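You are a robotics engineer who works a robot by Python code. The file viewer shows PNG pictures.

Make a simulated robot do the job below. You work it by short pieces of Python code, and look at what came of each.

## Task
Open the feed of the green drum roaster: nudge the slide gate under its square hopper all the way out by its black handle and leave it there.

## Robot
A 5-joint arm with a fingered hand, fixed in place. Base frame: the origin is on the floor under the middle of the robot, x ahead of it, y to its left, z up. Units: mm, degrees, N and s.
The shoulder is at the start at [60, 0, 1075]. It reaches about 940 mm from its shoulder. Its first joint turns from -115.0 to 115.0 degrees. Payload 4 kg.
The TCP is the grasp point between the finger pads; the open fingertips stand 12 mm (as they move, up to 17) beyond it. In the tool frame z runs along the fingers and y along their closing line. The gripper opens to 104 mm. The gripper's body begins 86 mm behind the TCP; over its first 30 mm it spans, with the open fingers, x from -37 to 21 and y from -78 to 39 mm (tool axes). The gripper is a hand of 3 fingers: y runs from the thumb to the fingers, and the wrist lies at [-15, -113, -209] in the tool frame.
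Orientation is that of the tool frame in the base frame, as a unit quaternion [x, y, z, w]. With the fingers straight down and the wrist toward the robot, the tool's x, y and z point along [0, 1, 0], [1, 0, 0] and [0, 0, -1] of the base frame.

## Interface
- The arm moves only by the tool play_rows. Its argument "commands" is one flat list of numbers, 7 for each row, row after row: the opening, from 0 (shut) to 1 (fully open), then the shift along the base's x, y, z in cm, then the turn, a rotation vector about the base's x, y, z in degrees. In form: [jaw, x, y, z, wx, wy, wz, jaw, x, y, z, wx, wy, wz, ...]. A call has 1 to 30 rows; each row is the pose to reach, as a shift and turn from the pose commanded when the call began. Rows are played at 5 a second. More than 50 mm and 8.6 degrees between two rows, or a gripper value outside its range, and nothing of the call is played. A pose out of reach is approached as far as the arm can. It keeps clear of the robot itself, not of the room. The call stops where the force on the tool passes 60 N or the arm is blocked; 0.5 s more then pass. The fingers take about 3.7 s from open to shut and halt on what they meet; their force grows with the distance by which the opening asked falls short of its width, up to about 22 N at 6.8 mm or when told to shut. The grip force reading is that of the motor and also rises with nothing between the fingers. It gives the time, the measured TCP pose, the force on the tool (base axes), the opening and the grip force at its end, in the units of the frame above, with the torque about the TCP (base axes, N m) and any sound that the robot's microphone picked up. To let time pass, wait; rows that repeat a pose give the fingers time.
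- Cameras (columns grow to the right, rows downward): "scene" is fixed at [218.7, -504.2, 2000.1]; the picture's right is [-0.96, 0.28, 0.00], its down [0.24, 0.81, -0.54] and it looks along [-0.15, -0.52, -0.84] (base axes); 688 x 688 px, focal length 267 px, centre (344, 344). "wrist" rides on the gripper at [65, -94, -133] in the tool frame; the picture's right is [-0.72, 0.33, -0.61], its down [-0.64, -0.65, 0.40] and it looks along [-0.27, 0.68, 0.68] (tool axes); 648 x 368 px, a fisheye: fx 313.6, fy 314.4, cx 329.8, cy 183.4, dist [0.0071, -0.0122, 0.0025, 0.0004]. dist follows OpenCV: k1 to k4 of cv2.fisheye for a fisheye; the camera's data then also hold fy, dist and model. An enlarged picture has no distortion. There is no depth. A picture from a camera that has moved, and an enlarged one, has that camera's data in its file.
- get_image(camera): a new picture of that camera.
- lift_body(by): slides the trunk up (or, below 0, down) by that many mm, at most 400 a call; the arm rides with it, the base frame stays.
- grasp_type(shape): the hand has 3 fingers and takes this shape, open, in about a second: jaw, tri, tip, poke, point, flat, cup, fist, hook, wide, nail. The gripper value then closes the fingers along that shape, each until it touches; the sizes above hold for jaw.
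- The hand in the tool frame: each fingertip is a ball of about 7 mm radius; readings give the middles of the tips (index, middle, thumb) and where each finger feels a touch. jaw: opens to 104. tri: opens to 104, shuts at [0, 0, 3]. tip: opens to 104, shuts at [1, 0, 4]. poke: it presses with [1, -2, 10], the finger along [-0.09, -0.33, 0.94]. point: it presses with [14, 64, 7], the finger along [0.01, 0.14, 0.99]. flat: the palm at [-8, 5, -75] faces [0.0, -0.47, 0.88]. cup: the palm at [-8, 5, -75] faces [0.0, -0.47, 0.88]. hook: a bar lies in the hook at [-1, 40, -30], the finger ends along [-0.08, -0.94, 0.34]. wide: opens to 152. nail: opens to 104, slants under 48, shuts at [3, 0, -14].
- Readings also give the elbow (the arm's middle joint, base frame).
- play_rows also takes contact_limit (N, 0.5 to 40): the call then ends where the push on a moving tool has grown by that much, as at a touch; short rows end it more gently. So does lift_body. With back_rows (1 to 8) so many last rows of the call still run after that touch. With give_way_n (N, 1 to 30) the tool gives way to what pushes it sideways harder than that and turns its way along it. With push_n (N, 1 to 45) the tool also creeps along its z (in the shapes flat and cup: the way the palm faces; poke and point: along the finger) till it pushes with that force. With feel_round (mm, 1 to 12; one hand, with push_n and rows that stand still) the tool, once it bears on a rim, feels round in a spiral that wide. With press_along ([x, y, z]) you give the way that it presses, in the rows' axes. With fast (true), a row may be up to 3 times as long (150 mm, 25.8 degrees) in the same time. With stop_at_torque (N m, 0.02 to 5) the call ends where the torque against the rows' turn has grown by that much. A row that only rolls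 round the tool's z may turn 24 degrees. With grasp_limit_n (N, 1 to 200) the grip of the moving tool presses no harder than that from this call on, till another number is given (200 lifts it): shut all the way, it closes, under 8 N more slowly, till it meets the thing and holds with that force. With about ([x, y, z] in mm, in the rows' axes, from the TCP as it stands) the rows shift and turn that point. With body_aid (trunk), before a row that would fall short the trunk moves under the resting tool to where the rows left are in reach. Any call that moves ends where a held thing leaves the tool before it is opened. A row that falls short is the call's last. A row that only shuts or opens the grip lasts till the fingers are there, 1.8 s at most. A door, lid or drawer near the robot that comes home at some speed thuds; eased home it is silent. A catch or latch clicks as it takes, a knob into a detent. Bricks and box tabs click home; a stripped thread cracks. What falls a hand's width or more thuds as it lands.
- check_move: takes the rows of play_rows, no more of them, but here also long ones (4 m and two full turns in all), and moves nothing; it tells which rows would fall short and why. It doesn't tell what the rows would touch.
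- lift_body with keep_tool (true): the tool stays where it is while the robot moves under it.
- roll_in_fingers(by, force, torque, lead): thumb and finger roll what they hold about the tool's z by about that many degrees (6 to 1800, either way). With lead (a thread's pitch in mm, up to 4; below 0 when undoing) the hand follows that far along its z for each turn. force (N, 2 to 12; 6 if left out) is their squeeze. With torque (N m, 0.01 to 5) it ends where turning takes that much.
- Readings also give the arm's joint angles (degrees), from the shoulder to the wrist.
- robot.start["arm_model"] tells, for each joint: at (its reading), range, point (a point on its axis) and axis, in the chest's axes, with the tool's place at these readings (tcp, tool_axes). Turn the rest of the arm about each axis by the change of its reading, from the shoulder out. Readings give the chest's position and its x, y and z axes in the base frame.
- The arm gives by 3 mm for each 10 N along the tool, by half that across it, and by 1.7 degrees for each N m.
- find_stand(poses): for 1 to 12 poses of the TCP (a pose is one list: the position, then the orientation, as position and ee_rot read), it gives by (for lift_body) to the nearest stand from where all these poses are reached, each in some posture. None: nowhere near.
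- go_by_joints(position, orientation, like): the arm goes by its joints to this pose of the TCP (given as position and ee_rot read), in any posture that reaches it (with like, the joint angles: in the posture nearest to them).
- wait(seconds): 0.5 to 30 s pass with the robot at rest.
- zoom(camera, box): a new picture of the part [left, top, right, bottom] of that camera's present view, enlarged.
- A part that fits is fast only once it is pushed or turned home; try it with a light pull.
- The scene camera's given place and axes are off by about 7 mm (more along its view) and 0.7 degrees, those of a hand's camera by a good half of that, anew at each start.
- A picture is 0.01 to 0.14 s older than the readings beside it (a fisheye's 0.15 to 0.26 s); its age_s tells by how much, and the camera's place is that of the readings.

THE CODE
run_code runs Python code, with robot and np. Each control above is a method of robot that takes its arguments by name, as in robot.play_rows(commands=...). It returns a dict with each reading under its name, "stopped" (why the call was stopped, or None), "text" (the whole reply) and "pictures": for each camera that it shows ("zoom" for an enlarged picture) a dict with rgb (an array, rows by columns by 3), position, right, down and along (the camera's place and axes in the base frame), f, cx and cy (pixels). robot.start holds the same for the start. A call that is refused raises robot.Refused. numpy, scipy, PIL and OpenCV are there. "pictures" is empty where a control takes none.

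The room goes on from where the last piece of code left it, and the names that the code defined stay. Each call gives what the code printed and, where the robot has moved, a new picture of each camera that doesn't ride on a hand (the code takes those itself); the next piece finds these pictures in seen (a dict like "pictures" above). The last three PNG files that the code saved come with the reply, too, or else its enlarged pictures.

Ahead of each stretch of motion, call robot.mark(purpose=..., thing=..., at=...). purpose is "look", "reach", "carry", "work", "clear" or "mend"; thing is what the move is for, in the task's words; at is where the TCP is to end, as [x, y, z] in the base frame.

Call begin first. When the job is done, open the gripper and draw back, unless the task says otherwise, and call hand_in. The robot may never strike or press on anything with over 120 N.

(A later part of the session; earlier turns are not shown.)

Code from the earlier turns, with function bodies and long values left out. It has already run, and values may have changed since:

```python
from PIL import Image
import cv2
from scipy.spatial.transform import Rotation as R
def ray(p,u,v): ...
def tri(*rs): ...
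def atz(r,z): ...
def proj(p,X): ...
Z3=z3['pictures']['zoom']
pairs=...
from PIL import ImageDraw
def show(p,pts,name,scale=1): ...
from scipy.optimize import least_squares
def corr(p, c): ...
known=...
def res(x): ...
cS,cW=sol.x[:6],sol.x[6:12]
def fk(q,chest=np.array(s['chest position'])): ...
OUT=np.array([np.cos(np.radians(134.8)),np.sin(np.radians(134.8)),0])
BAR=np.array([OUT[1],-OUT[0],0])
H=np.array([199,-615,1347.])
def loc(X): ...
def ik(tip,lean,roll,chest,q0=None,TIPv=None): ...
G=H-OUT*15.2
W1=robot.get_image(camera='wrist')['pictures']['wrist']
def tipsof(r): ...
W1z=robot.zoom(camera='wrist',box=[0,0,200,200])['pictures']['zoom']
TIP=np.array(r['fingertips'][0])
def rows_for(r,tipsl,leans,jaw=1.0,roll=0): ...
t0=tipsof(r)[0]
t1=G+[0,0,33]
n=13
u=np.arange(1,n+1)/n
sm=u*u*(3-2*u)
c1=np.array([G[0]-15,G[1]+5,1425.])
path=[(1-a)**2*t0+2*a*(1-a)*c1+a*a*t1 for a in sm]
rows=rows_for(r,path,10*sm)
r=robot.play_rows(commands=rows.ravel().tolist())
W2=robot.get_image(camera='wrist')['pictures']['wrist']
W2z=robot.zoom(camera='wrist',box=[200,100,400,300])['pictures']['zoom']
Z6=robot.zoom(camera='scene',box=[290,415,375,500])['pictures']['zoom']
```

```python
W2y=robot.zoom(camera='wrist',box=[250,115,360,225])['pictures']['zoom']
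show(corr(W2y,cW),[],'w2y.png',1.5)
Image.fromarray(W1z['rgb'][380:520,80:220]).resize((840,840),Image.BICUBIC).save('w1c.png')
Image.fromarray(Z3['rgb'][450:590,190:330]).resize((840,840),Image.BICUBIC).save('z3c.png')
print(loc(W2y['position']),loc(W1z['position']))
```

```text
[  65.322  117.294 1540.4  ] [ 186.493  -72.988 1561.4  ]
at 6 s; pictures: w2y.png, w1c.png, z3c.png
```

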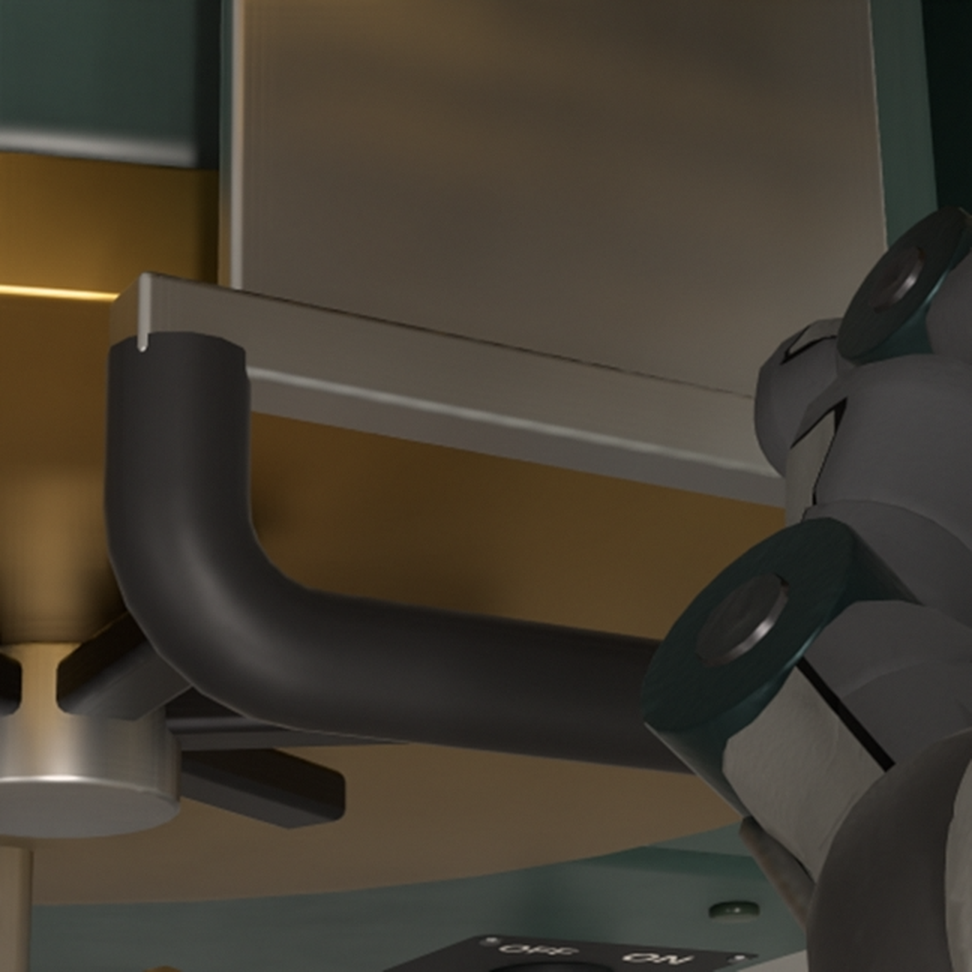

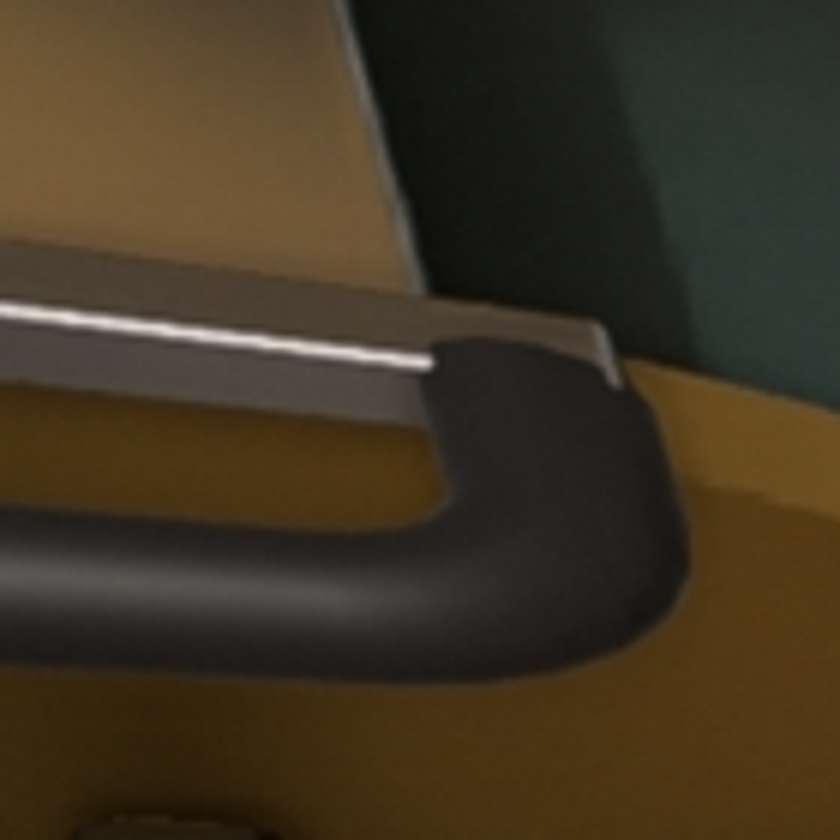

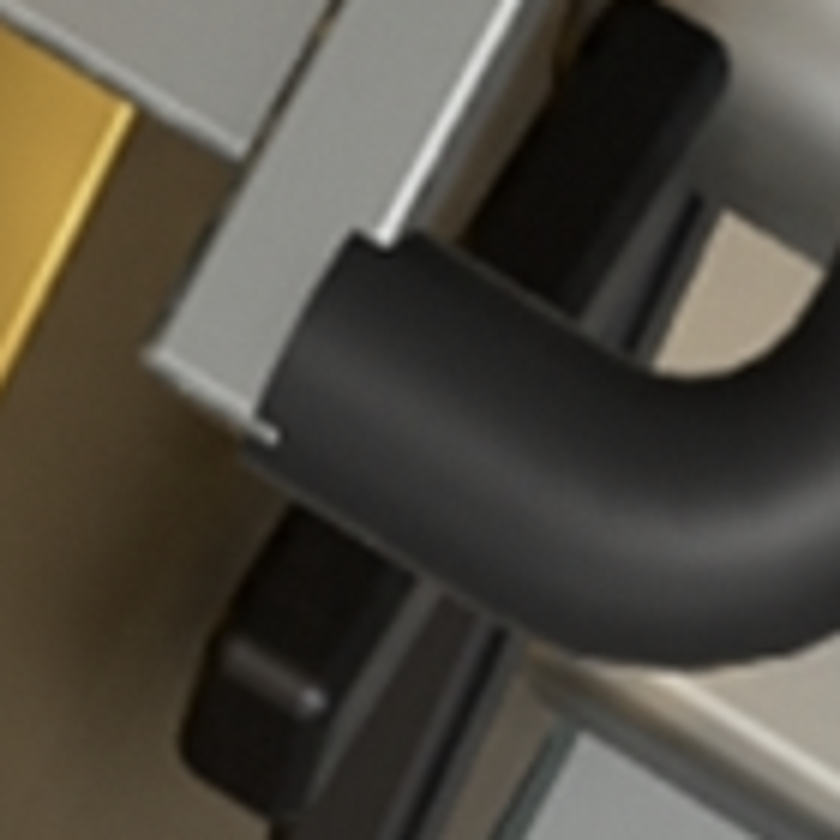

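```python
obs={n:[(0,)+a,(1,)+b] for n,(a,b) in pairs.items() if n!='plate corner'}
obs['ball']+=[(1,W2z,238,413),(1,W1z,299,633)]
obs['lever end']+=[(1,W2z,436,558)]
obs['chute c1']+=[(1,W2z,189,514)]
obs['chute c2']+=[(1,W2z,39,518)]
obs['box top near corner']+=[(1,W1z,413,486)]
obs['box top far']+=[(1,W1z,515,496)]
obs['box back near']+=[(1,W1z,338,309)]
obs['box back far']+=[(1,W1z,450,351)]
obs['table corner']+=[(1,W2,519/1.5,470/1.5),(1,W1,338/1.5,392/1.5)]
obs['frontB']=[(0,Z3,190+278/6,450+438/6),(1,W2y,143/1.5,350/1.5)]
obs['backB']=[(0,Z3,190+150/6,450+355/6),(1,W2y,146/1.5,274/1.5)]
obs['frontA']=[(0,Z3,399,218),(1,W1z,80+617/6,380+387/6),(1,WZ60,95,318)]
obs['backA']=[(0,Z3,380,208),(1,W1z,80+597/6,380+323/6),(1,WZ60,85,296)]
on=list(obs)
X0=np.array([tri(*[ray(corr(p_,[cS,cW][i]),u,v) for i,p_,u,v in obs[n]])[0] for n in on])
def res(x):
    cs=[x[:6],x[6:12]]; X=x[12:].reshape(-1,3); r_=[]
    r_+=list(cs[0]/np.array([5,5,8,.5,.5,.5]))+list(cs[1]/np.array([3,3,4,.3,.3,.3]))
    for i,p_,u,v,T,sg in known: r_+=list((proj(corr(p_,cs[i]),T)-[u,v])/sg)
    for Xi,n in zip(X,on):
        for i,p_,u,v in obs[n]: r_+=list((proj(corr(p_,cs[i]),Xi)-[u,v])/(3 if i==0 else 2))
    return np.array(r_)
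sol=least_squares(res,np.r_[cS,cW,X0.ravel()],loss='soft_l1')
cS,cW=sol.x[:6],sol.x[6:12]; print(cS,cW,sol.cost)
F=dict(zip(on,sol.x[12:].reshape(-1,3)))
for n in on: print(n,F[n],loc(F[n]))
# bar axis: tangent rays in the (OUT,z) plane
tang=[(0,Z3,375,403),(0,Z3,414,421),(1,W2y,500/1.5,617/1.5),(1,W2y,500/1.5,751/1.5),(1,W1z,80+50/6,380+512/6),(1,W1z,80+50/6,380+665/6)]
def fb(x):
    C=H+OUT*x[0]; C[2]=x[1]; o_=[]
    for i,p_,u,v in tang:
        o,d=ray(corr(p_,[cS,cW][i]),u,v); nn=np.cross(d,BAR); nn/=np.linalg.norm(nn); o_.append(abs((C-o)@nn)-x[2])
    return o_
sb=least_squares(fb,[0,1347,6]); print(sb.x,sb.fun)
zp=F['frontB'][2]-2
print([loc(atz(ray(corr(Z3,cS),*uv),zp)) for uv in [(212,151),(360,236),(76,380),(230,476)]])
print([loc(atz(ray(corr(W2z,cW),*uv),zp)) for uv in [(267,2),(265,155),(478,5),(489,135)]])
```

```text
[ 1.825 -7.069  4.022  0.68  -0.442  0.389] [-2.562 -4.758 -4.477 -0.532 -0.34  -0.169] 14.753332308559337
ball [ 168.473 -666.013 1091.347] [ -14.687  -57.607 1091.347]
lever end [  75.219 -651.278 1185.852] [  61.478 -113.394 1185.852]
table corner [-166.835 -764.676  859.685] [ 151.574 -365.053  859.685]
box top near corner [ 127.009 -780.385 1290.941] [ -66.625 -167.619 1290.941]
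box top far [  48.328 -855.54  1294.418] [ -64.512 -276.405 1294.418]
box back near [ 290.644 -939.682 1294.497] [-294.96  -163.754 1294.497]
box back far [  210.184 -1013.279  1300.364] [-290.487 -272.705 1300.364]
chute c1 [ 149.847 -614.185 1086.377] [  35.213  -34.303 1086.377]
chute c2 [ 198.501 -564.269 1088.277] [  36.349   35.393 1088.277]
frontB [ 251.909 -600.867 1349.128] [ -27.253   47.501 1349.128]
backB [ 256.659 -605.788 1349.217] [ -34.092   47.404 1349.217]
frontA [ 187.419 -665.23  1348.972] [ -27.481  -43.612 1348.972]
backA [ 192.126 -669.344 1349.292] [ -33.717  -43.17  1349.292]
[  -3.591 1345.505    5.764] [ 0.101  0.144  0.086  0.027 -0.19  -0.168]
[array([ -86.025,  -33.7  , 1347.128]), array([ -35.31 ,  -33.716, 1347.128]), array([ -86.07 ,   38.262, 1347.128]), array([ -35.128,   38.324, 1347.128])]
[array([ -80.125,   38.15 , 1347.128]), array([ -35.933,   38.363, 1347.128]), array([-101.745,  -32.292, 1347.128]), array([ -57.318,  -32.9  , 1347.128])]
at 6 s; pictures: none, as the robot has not moved
```

```python
q=corr(W2y,cW); im=Image.fromarray(q['rgb']).resize((972,972),Image.LANCZOS); d=ImageDraw.Draw(im)
for X in (tipsof(r)[0],tipsof(r)[2],H+OUT*-17.5+BAR*2+[0,0,-1.5]):
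    u,v=proj(q,X)*1.5; rad=7*q['f']/((X-q['position'])@q['along'])*1.5
    d.ellipse([u-rad,v-rad,u+rad,v+rad],outline=(255,0,0))
im.save('chk.png')
```

```text
at 6 s; pictures: chk.png
```

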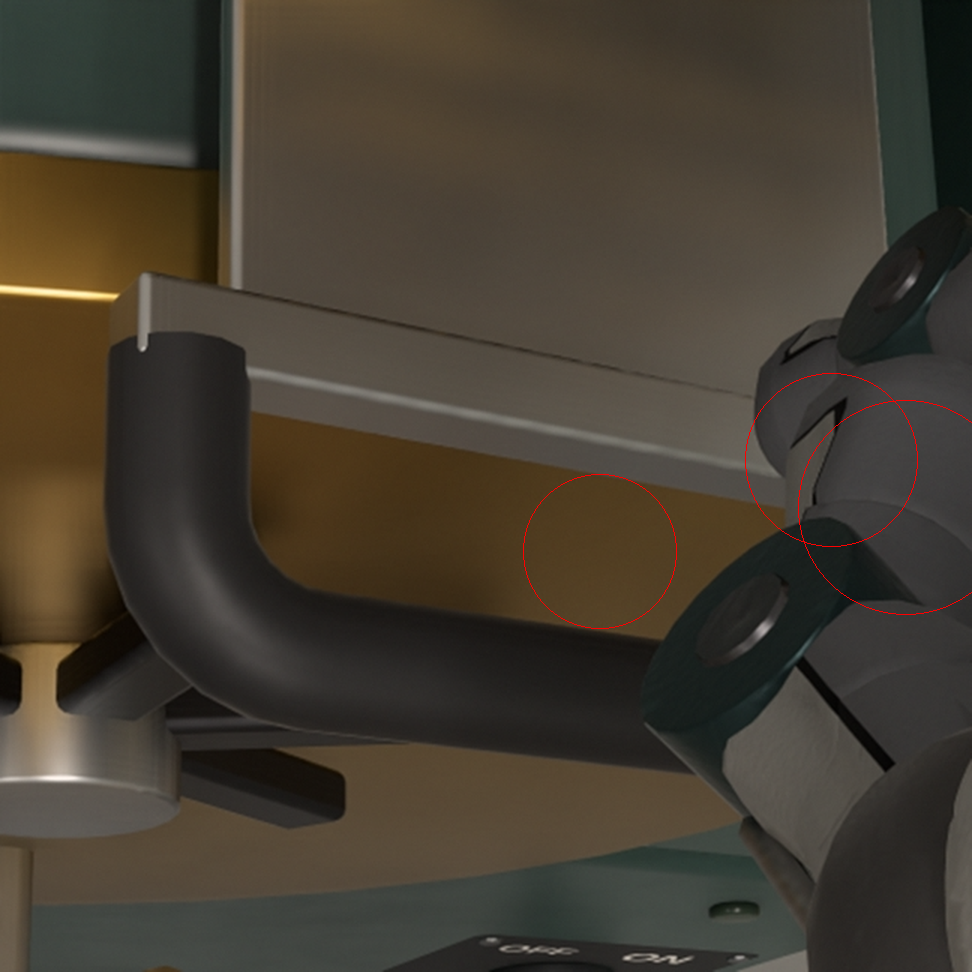

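```python
def rows_rel(r,deltas,jaw=1.0,lean=10):
    ch=np.array(r['chest position']); q=np.array(r['joint angles'])
    t0=np.array(r['position'])+R.from_quat(r['ee_rot']).apply(TIP)
    q,(Pc,Rc),e=ik(t0,lean,0,ch,q); out=[]
    for dl in deltas:
        q,(P,Rr),e=ik(t0+dl,lean,0,ch,q); assert e<.5,e
        out.append([jaw,*((P-Pc)/10),*np.degrees((Rr*Rc.inv()).as_rotvec())])
    return np.array(out)
D=np.array([0,0,-39.])+BAR*1
rows=rows_rel(r,[D*a for a in np.arange(1,9)/8])
r=robot.play_rows(commands=rows.ravel().tolist(),contact_limit=4); print(r['text'])
print(loc(tipsof(r)[0]))
def pics(tag):
    a=robot.zoom(camera='wrist',box=[260,80,440,260])['pictures']['zoom']; Image.fromarray(a['rgb']).save(f'w_{tag}.png')
    b=robot.zoom(camera='scene',box=[290,415,400,525])['pictures']['zoom']; Image.fromarray(b['rgb']).save(f's_{tag}.png')
    return a,b
A3,B3=pics('in')
```

```text
clock: 8.1
position: [186.9, -565.1, 1353.4]
ee_rot: [0.992, 0.096, -0.007, -0.086]
force: [-0.5, 0.3, -0.2]
moment: [0.02, 0.01, -0.03]
finger_gap: 0.0
finger_force: 0.1
shape: point
fingertips: [[13.5, 61.9, 0.8], [-10.2, -7.2, -57.3], [18.2, 31.4, -28.2]]
touch: [[18.9, 67.9, -3.2], -, -]
joint angles: [78.9, 22.9, 0.0, 54.2, 0.0, 75.8, 0.1]
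elbow: [90.6, -164.1, 1466.9]
joints allow a turn about the tool's z of: [0.0, 0.0]
trunk travel left (down, up): [-678.0, 312.0]
chest position: [0.6, 0.2, 1166.0]
chest axes: [[1.0, -0.0001, 0.0001], [0.0001, 1.0, -0.0001], [-0.0001, 0.0001, 1.0]]
[ -14.168    4.015 1342.01 ]
at 8 s; pictures: scene, w_in.png, s_in.png
```

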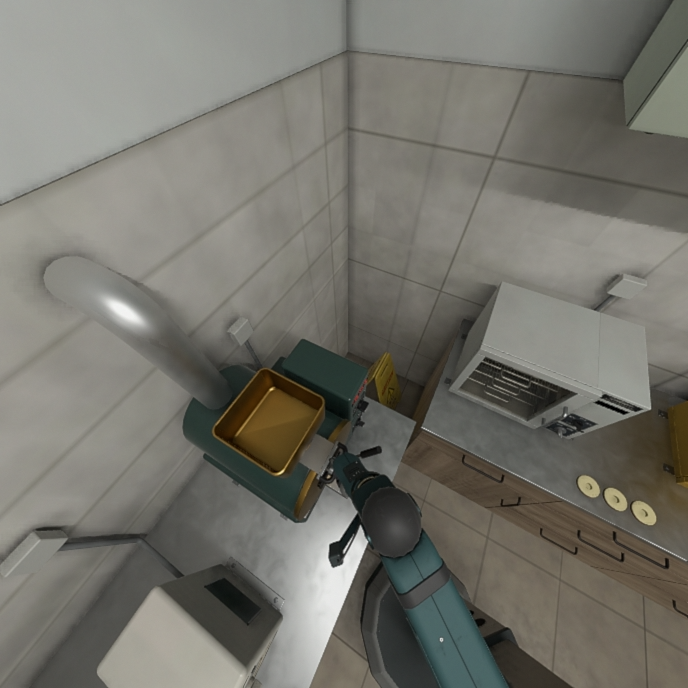

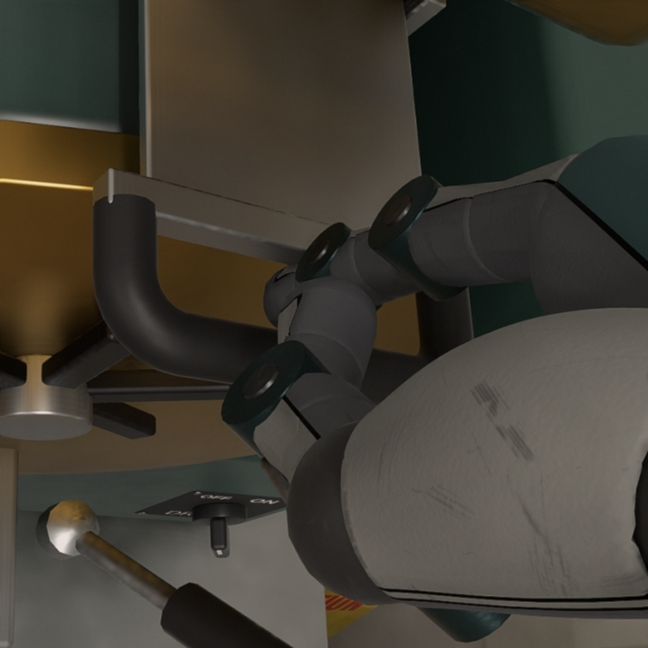

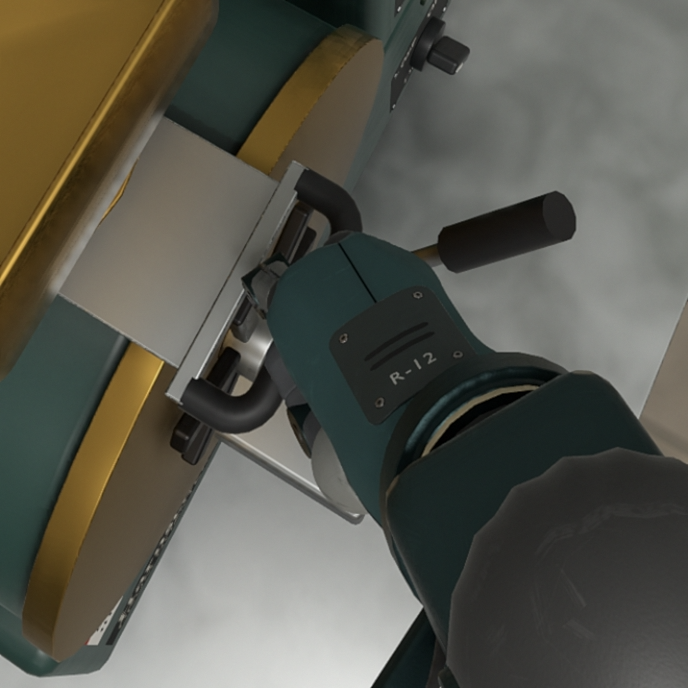

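```python
Pin=np.array(r['position'])
robot.mark(purpose='work',thing='slide gate, by its black handle',at=(Pin+OUT*70).round(0).tolist())
rows=rows_rel(r,[OUT*a+[0,0,-min(1,a/10)] for a in np.arange(1,21)*5.0])
r=robot.play_rows(commands=rows.ravel().tolist(),contact_limit=7); print(r['text'])
print(loc(tipsof(r)[0]), (np.array(r['position'])-Pin)@OUT)
A4,B4=pics('pull')
```

```text
clock: 12.5
position: [134.7, -504.9, 1350.6]
ee_rot: [0.995, 0.057, -0.005, -0.085]
force: [4.4, -5.3, -0.2]
moment: [-0.08, -0.05, 0.14]
finger_gap: 0.0
finger_force: 0.0
shape: point
fingertips: [[14.8, 65.4, -0.2], [-10.2, -7.2, -57.3], [18.2, 31.4, -28.2]]
touch: [[11.8, 61.4, -5.4], -, -]
joint angles: [83.4, 8.1, 0.0, 74.8, 0.0, 69.8, 0.0]
elbow: [68.3, -84.0, 1496.1]
joints allow a turn about the tool's z of: [0.0, 0.0]
trunk travel left (down, up): [-678.0, 312.0]
chest position: [0.9, -0.2, 1164.6]
chest axes: [[1.0, 0.0001, -0.0007], [-0.0001, 1.0, 0.0008], [0.0007, -0.0008, 1.0]]
stopped in row 19: the force on the tool changed by as much as was asked; the commanded pose now lies on the row's line, as far along as the tool got
[  63.625    3.661 1339.699] 79.49806409959824
at 12 s; pictures: scene, w_pull.png, s_pull.png
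```

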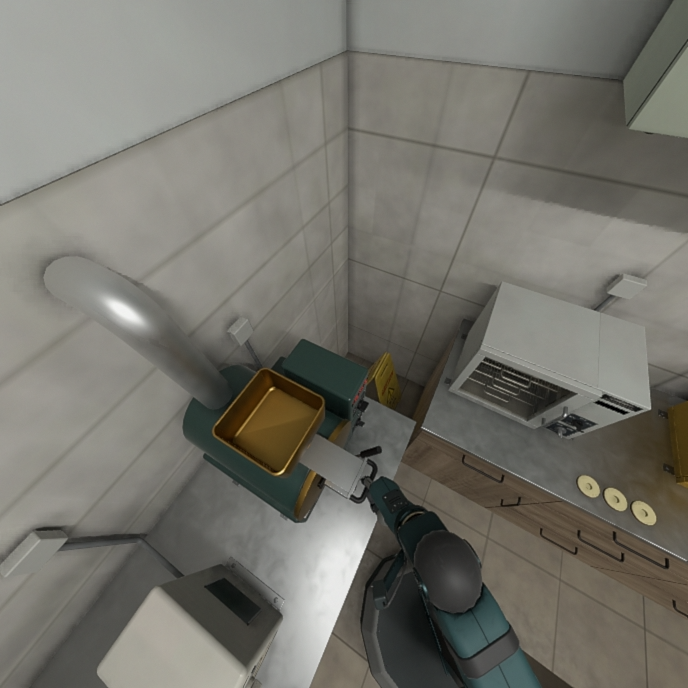

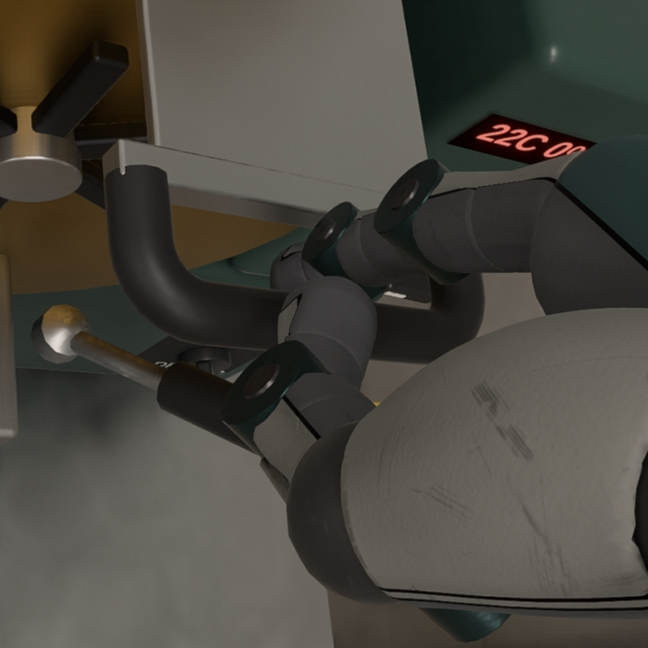

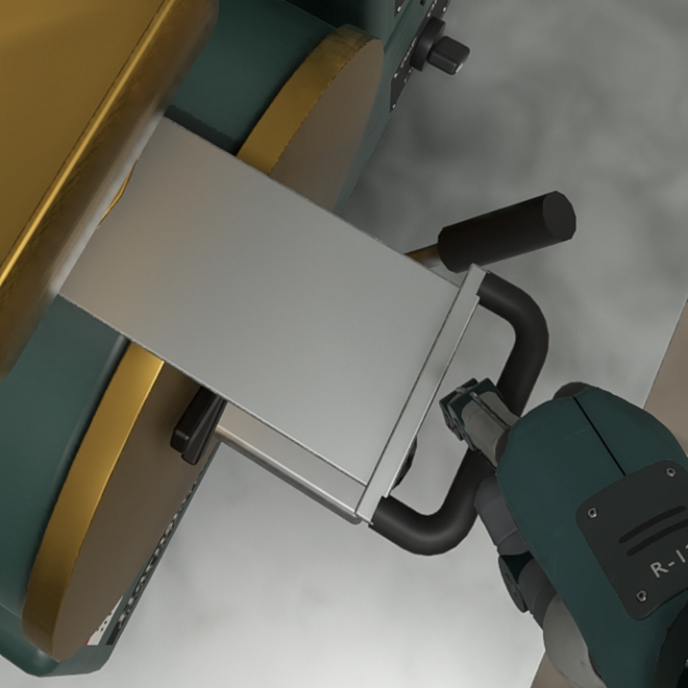

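```python
def L(p_,u,v): return loc(atz(ray(corr(p_,cS),u,v),1349))
print(L(B3,166,395),L(B4,356,514),L(B3,293,161),L(B4,472,264))
rows=rows_rel(r,[OUT*a for a in (2,4,6)])
r=robot.play_rows(commands=rows.ravel().tolist(),contact_limit=6); print(r['text'])
print(loc(tipsof(r)[0]), (np.array(r['position'])-Pin)@OUT)
A5,B5=pics('pull2')
def shift(a,b,box):
    x0,y0,x1,y1=box
    ga=cv2.cvtColor(a['rgb'],cv2.COLOR_RGB2GRAY); gb=cv2.cvtColor(b['rgb'],cv2.COLOR_RGB2GRAY)
    m=cv2.matchTemplate(gb[y0-25:y1+25,x0-25:x1+25],ga[y0:y1,x0:x1],cv2.TM_CCOEFF_NORMED)
    _,mx,_,l=cv2.minMaxLoc(m); return l[0]-25,l[1]-25,round(mx,3)
print(shift(B4,B5,(365,495,450,565)),shift(B4,B5,(465,275,555,350)))
```

```text
[ -33.879   47.805 1349.   ] [  42.013   47.714 1349.   ] [ -33.956  -42.794 1349.   ] [  41.442  -42.448 1349.   ]
clock: 14.0
position: [136.3, -506.3, 1351.3]
ee_rot: [0.995, 0.057, -0.004, -0.085]
force: [7.9, -11.0, -0.6]
moment: [0.0, -0.04, 0.24]
finger_gap: 0.0
finger_force: 0.0
shape: point
fingertips: [[13.7, 62.5, -0.9], [-10.2, -7.2, -57.3], [18.2, 31.4, -28.2]]
touch: [[10.6, 58.8, -4.5], -, -]
joint angles: [83.4, 8.2, 0.0, 74.6, 0.0, 69.9, 0.2]
elbow: [71.2, -87.4, 1497.5]
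joints allow a turn about the tool's z of: [0.0, 0.0]
trunk travel left (down, up): [-678.0, 312.0]
chest position: [0.9, -1.3, 1165.1]
chest axes: [[1.0, 0.0, -0.0013], [0.0, 1.0, 0.0016], [0.0013, -0.0016, 1.0]]
stopped in row 3: the force on the tool changed by as much as was asked; the commanded pose now lies on the row's line, as far along as the tool got
[  64.328    4.647 1341.616] 77.37725033250533
(0, 0, 1.0) (0, 0, 1.0)
at 14 s; pictures: scene, w_pull2.png, s_pull2.png
```

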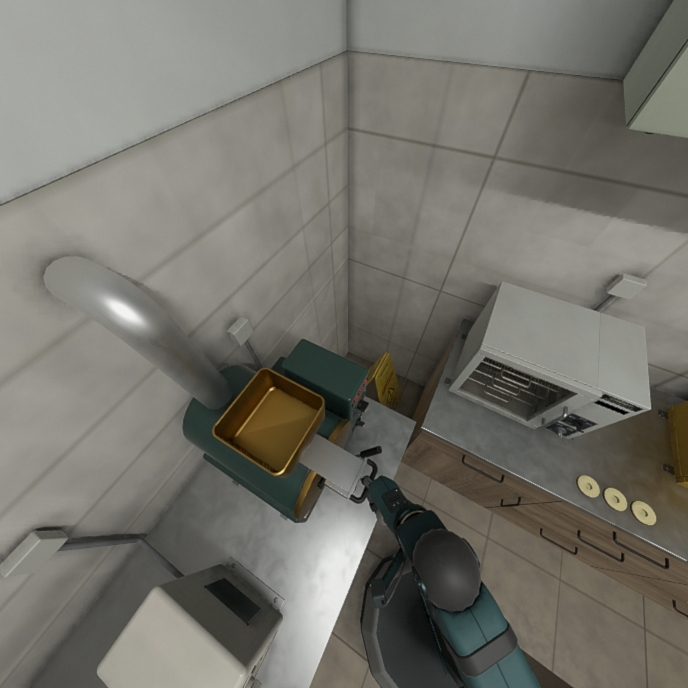

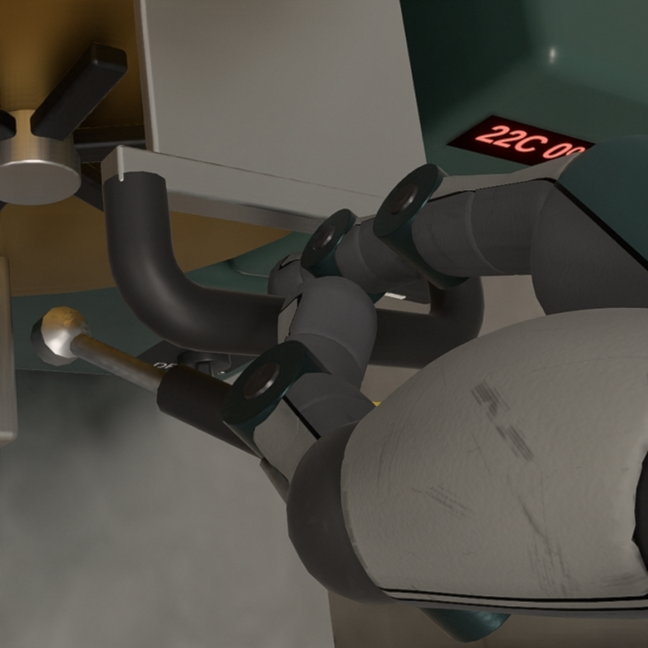

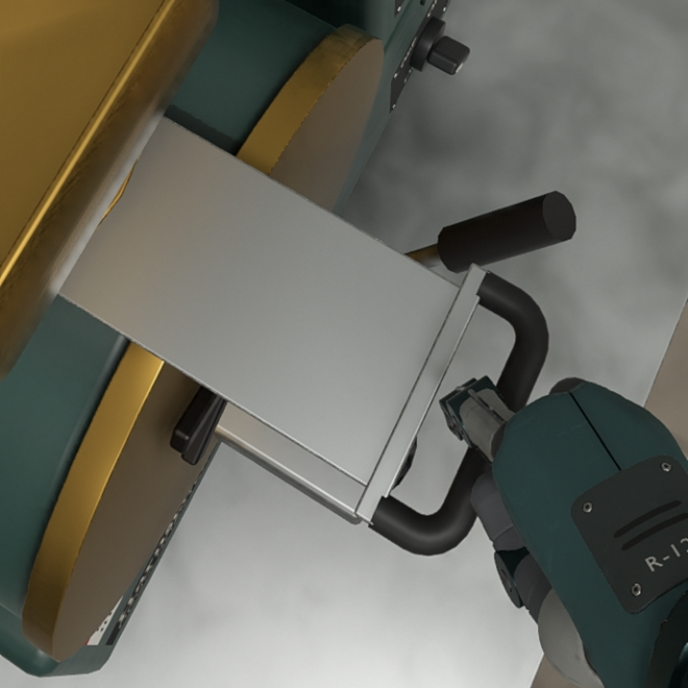

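```python
dl=[OUT*a+[0,0,z_] for a,z_ in [(-3,0.5),(-3.5,5),(-3.5,14),(-3,27),(0,42),(12,56),(32,66),(54,71),(68,73),(72,73)]]
rows=rows_rel(r,dl)
robot.mark(purpose='clear',thing='black handle of the slide gate',at=(np.array(r['position'])+rows[-1,1:4]*10).round(0).tolist())
r=robot.play_rows(commands=rows.ravel().tolist()); print(r['text'])
print(loc(tipsof(r)[0]))
A6,B6=pics('out')
print(shift(B4,B6,(365,495,450,565)),shift(B4,B6,(465,275,555,350)), 'roaster',shift(B3,B6,(380,30,480,120)))
Image.fromarray(robot.get_image(camera='wrist')['pictures']['wrist']['rgb']).save('wend.png')
```

```text
clock: 16.5
position: [84.6, -451.1, 1423.5]
ee_rot: [0.996, 0.008, 0.001, -0.087]
force: [-0.3, 0.8, 0.5]
moment: [-0.01, 0.0, -0.01]
finger_gap: 0.0
finger_force: 0.0
shape: point
fingertips: [[13.2, 62.5, -0.6], [-10.2, -7.2, -57.3], [18.2, 31.4, -28.2]]
joint angles: [88.9, 2.3, 0.0, 69.3, 0.0, 81.4, 0.2]
elbow: [60.0, -53.3, 1501.4]
joints allow a turn about the tool's z of: [0.0, 0.0]
trunk travel left (down, up): [-678.0, 312.0]
chest position: [1.1, -1.2, 1165.5]
chest axes: [[1.0, 0.0001, 0.0], [-0.0001, 1.0, 0.0003], [0.0, -0.0003, 1.0]]
[ 143.302    1.1   1413.301]
(0, 0, 0.999) (0, 0, 0.996) roaster (0, 0, 0.995)
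at 16 s; pictures: scene, w_out.png, s_out.png, wend.png
```

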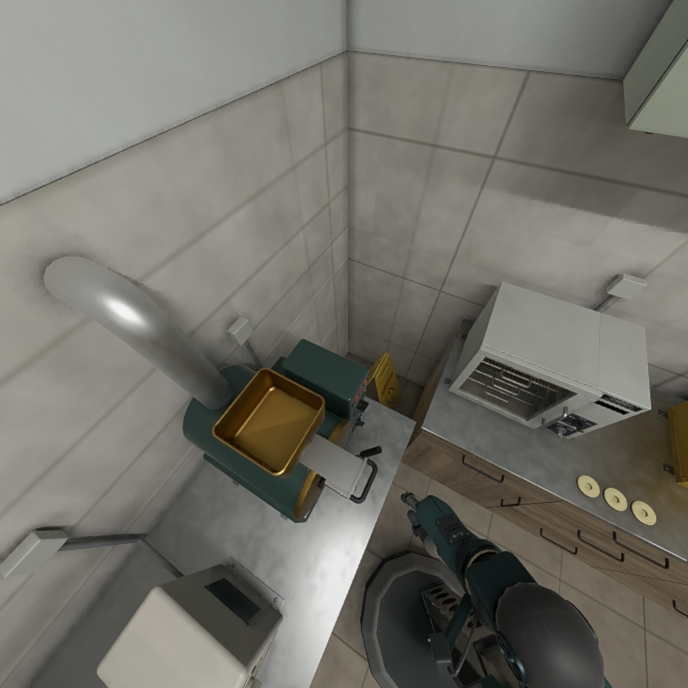

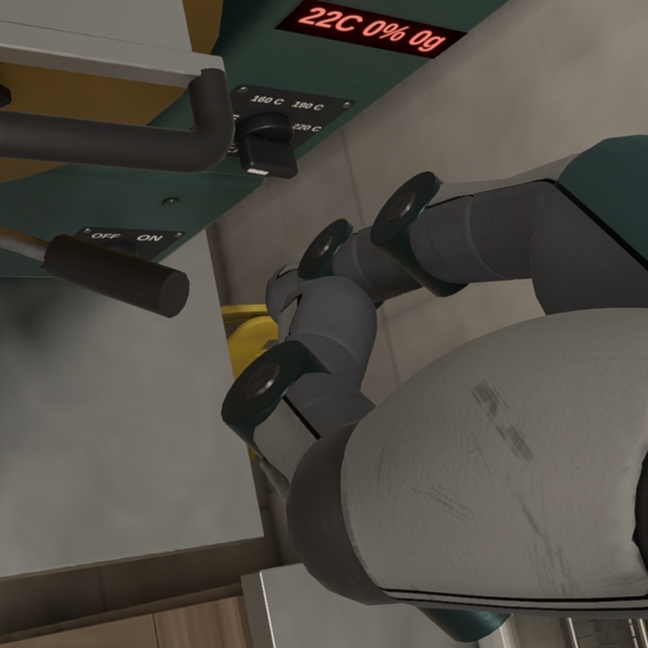

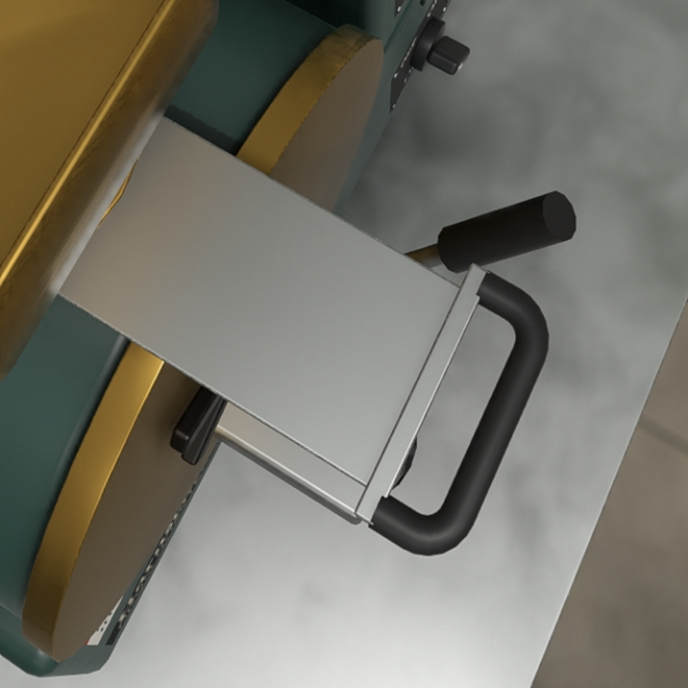

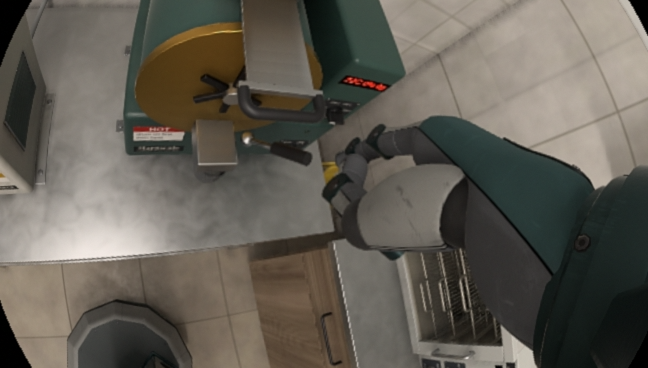

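```python
r=robot.grasp_type(shape='jaw'); print(r['text'])
B7=robot.zoom(camera='scene',box=[290,415,400,525])['pictures']['zoom']
print(shift(B4,B7,(365,495,450,565)),shift(B4,B7,(465,275,555,350)))
```

```text
clock: 17.4
position: [84.3, -450.9, 1423.7]
ee_rot: [0.996, 0.008, 0.001, -0.087]
force: [-0.6, -0.7, 0.4]
moment: [-0.04, -0.01, 0.02]
finger_gap: 93.6
finger_force: 0.0
shape: jaw
fingertips: [[6.4, 55.4, 4.7], [-11.4, 49.8, 3.1], [0.4, -54.0, 2.7]]
joint angles: [88.9, 2.4, 0.0, 69.3, 0.0, 81.4, 0.2]
elbow: [60.0, -53.3, 1501.4]
trunk travel left (down, up): [-678.0, 312.0]
chest position: [1.1, -0.9, 1165.5]
chest axes: [[1.0, 0.0, 0.0], [0.0, 1.0, 0.0], [0.0, 0.0, 1.0]]
(0, 0, 0.999) (0, 0, 0.997)
at 18 s; pictures: scene, 043_zoom.png
```

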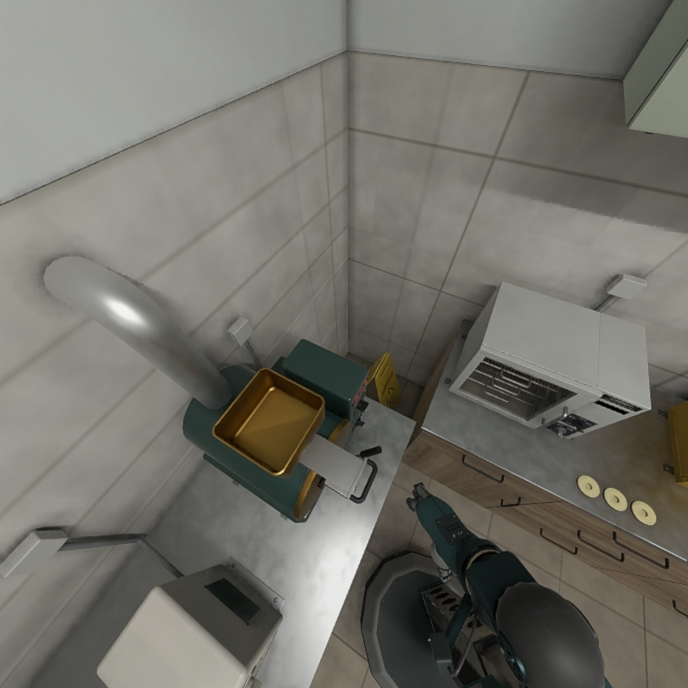

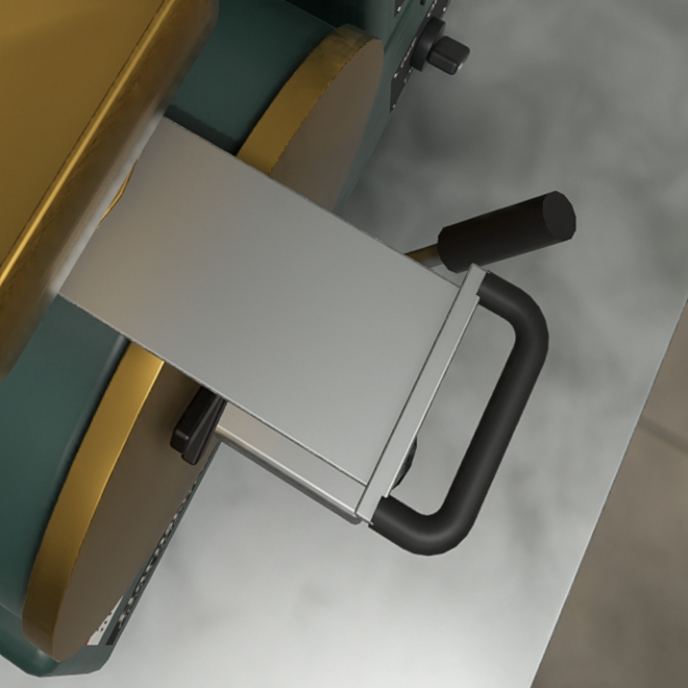

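Request:
hand_in()

```text
Handed in.
```

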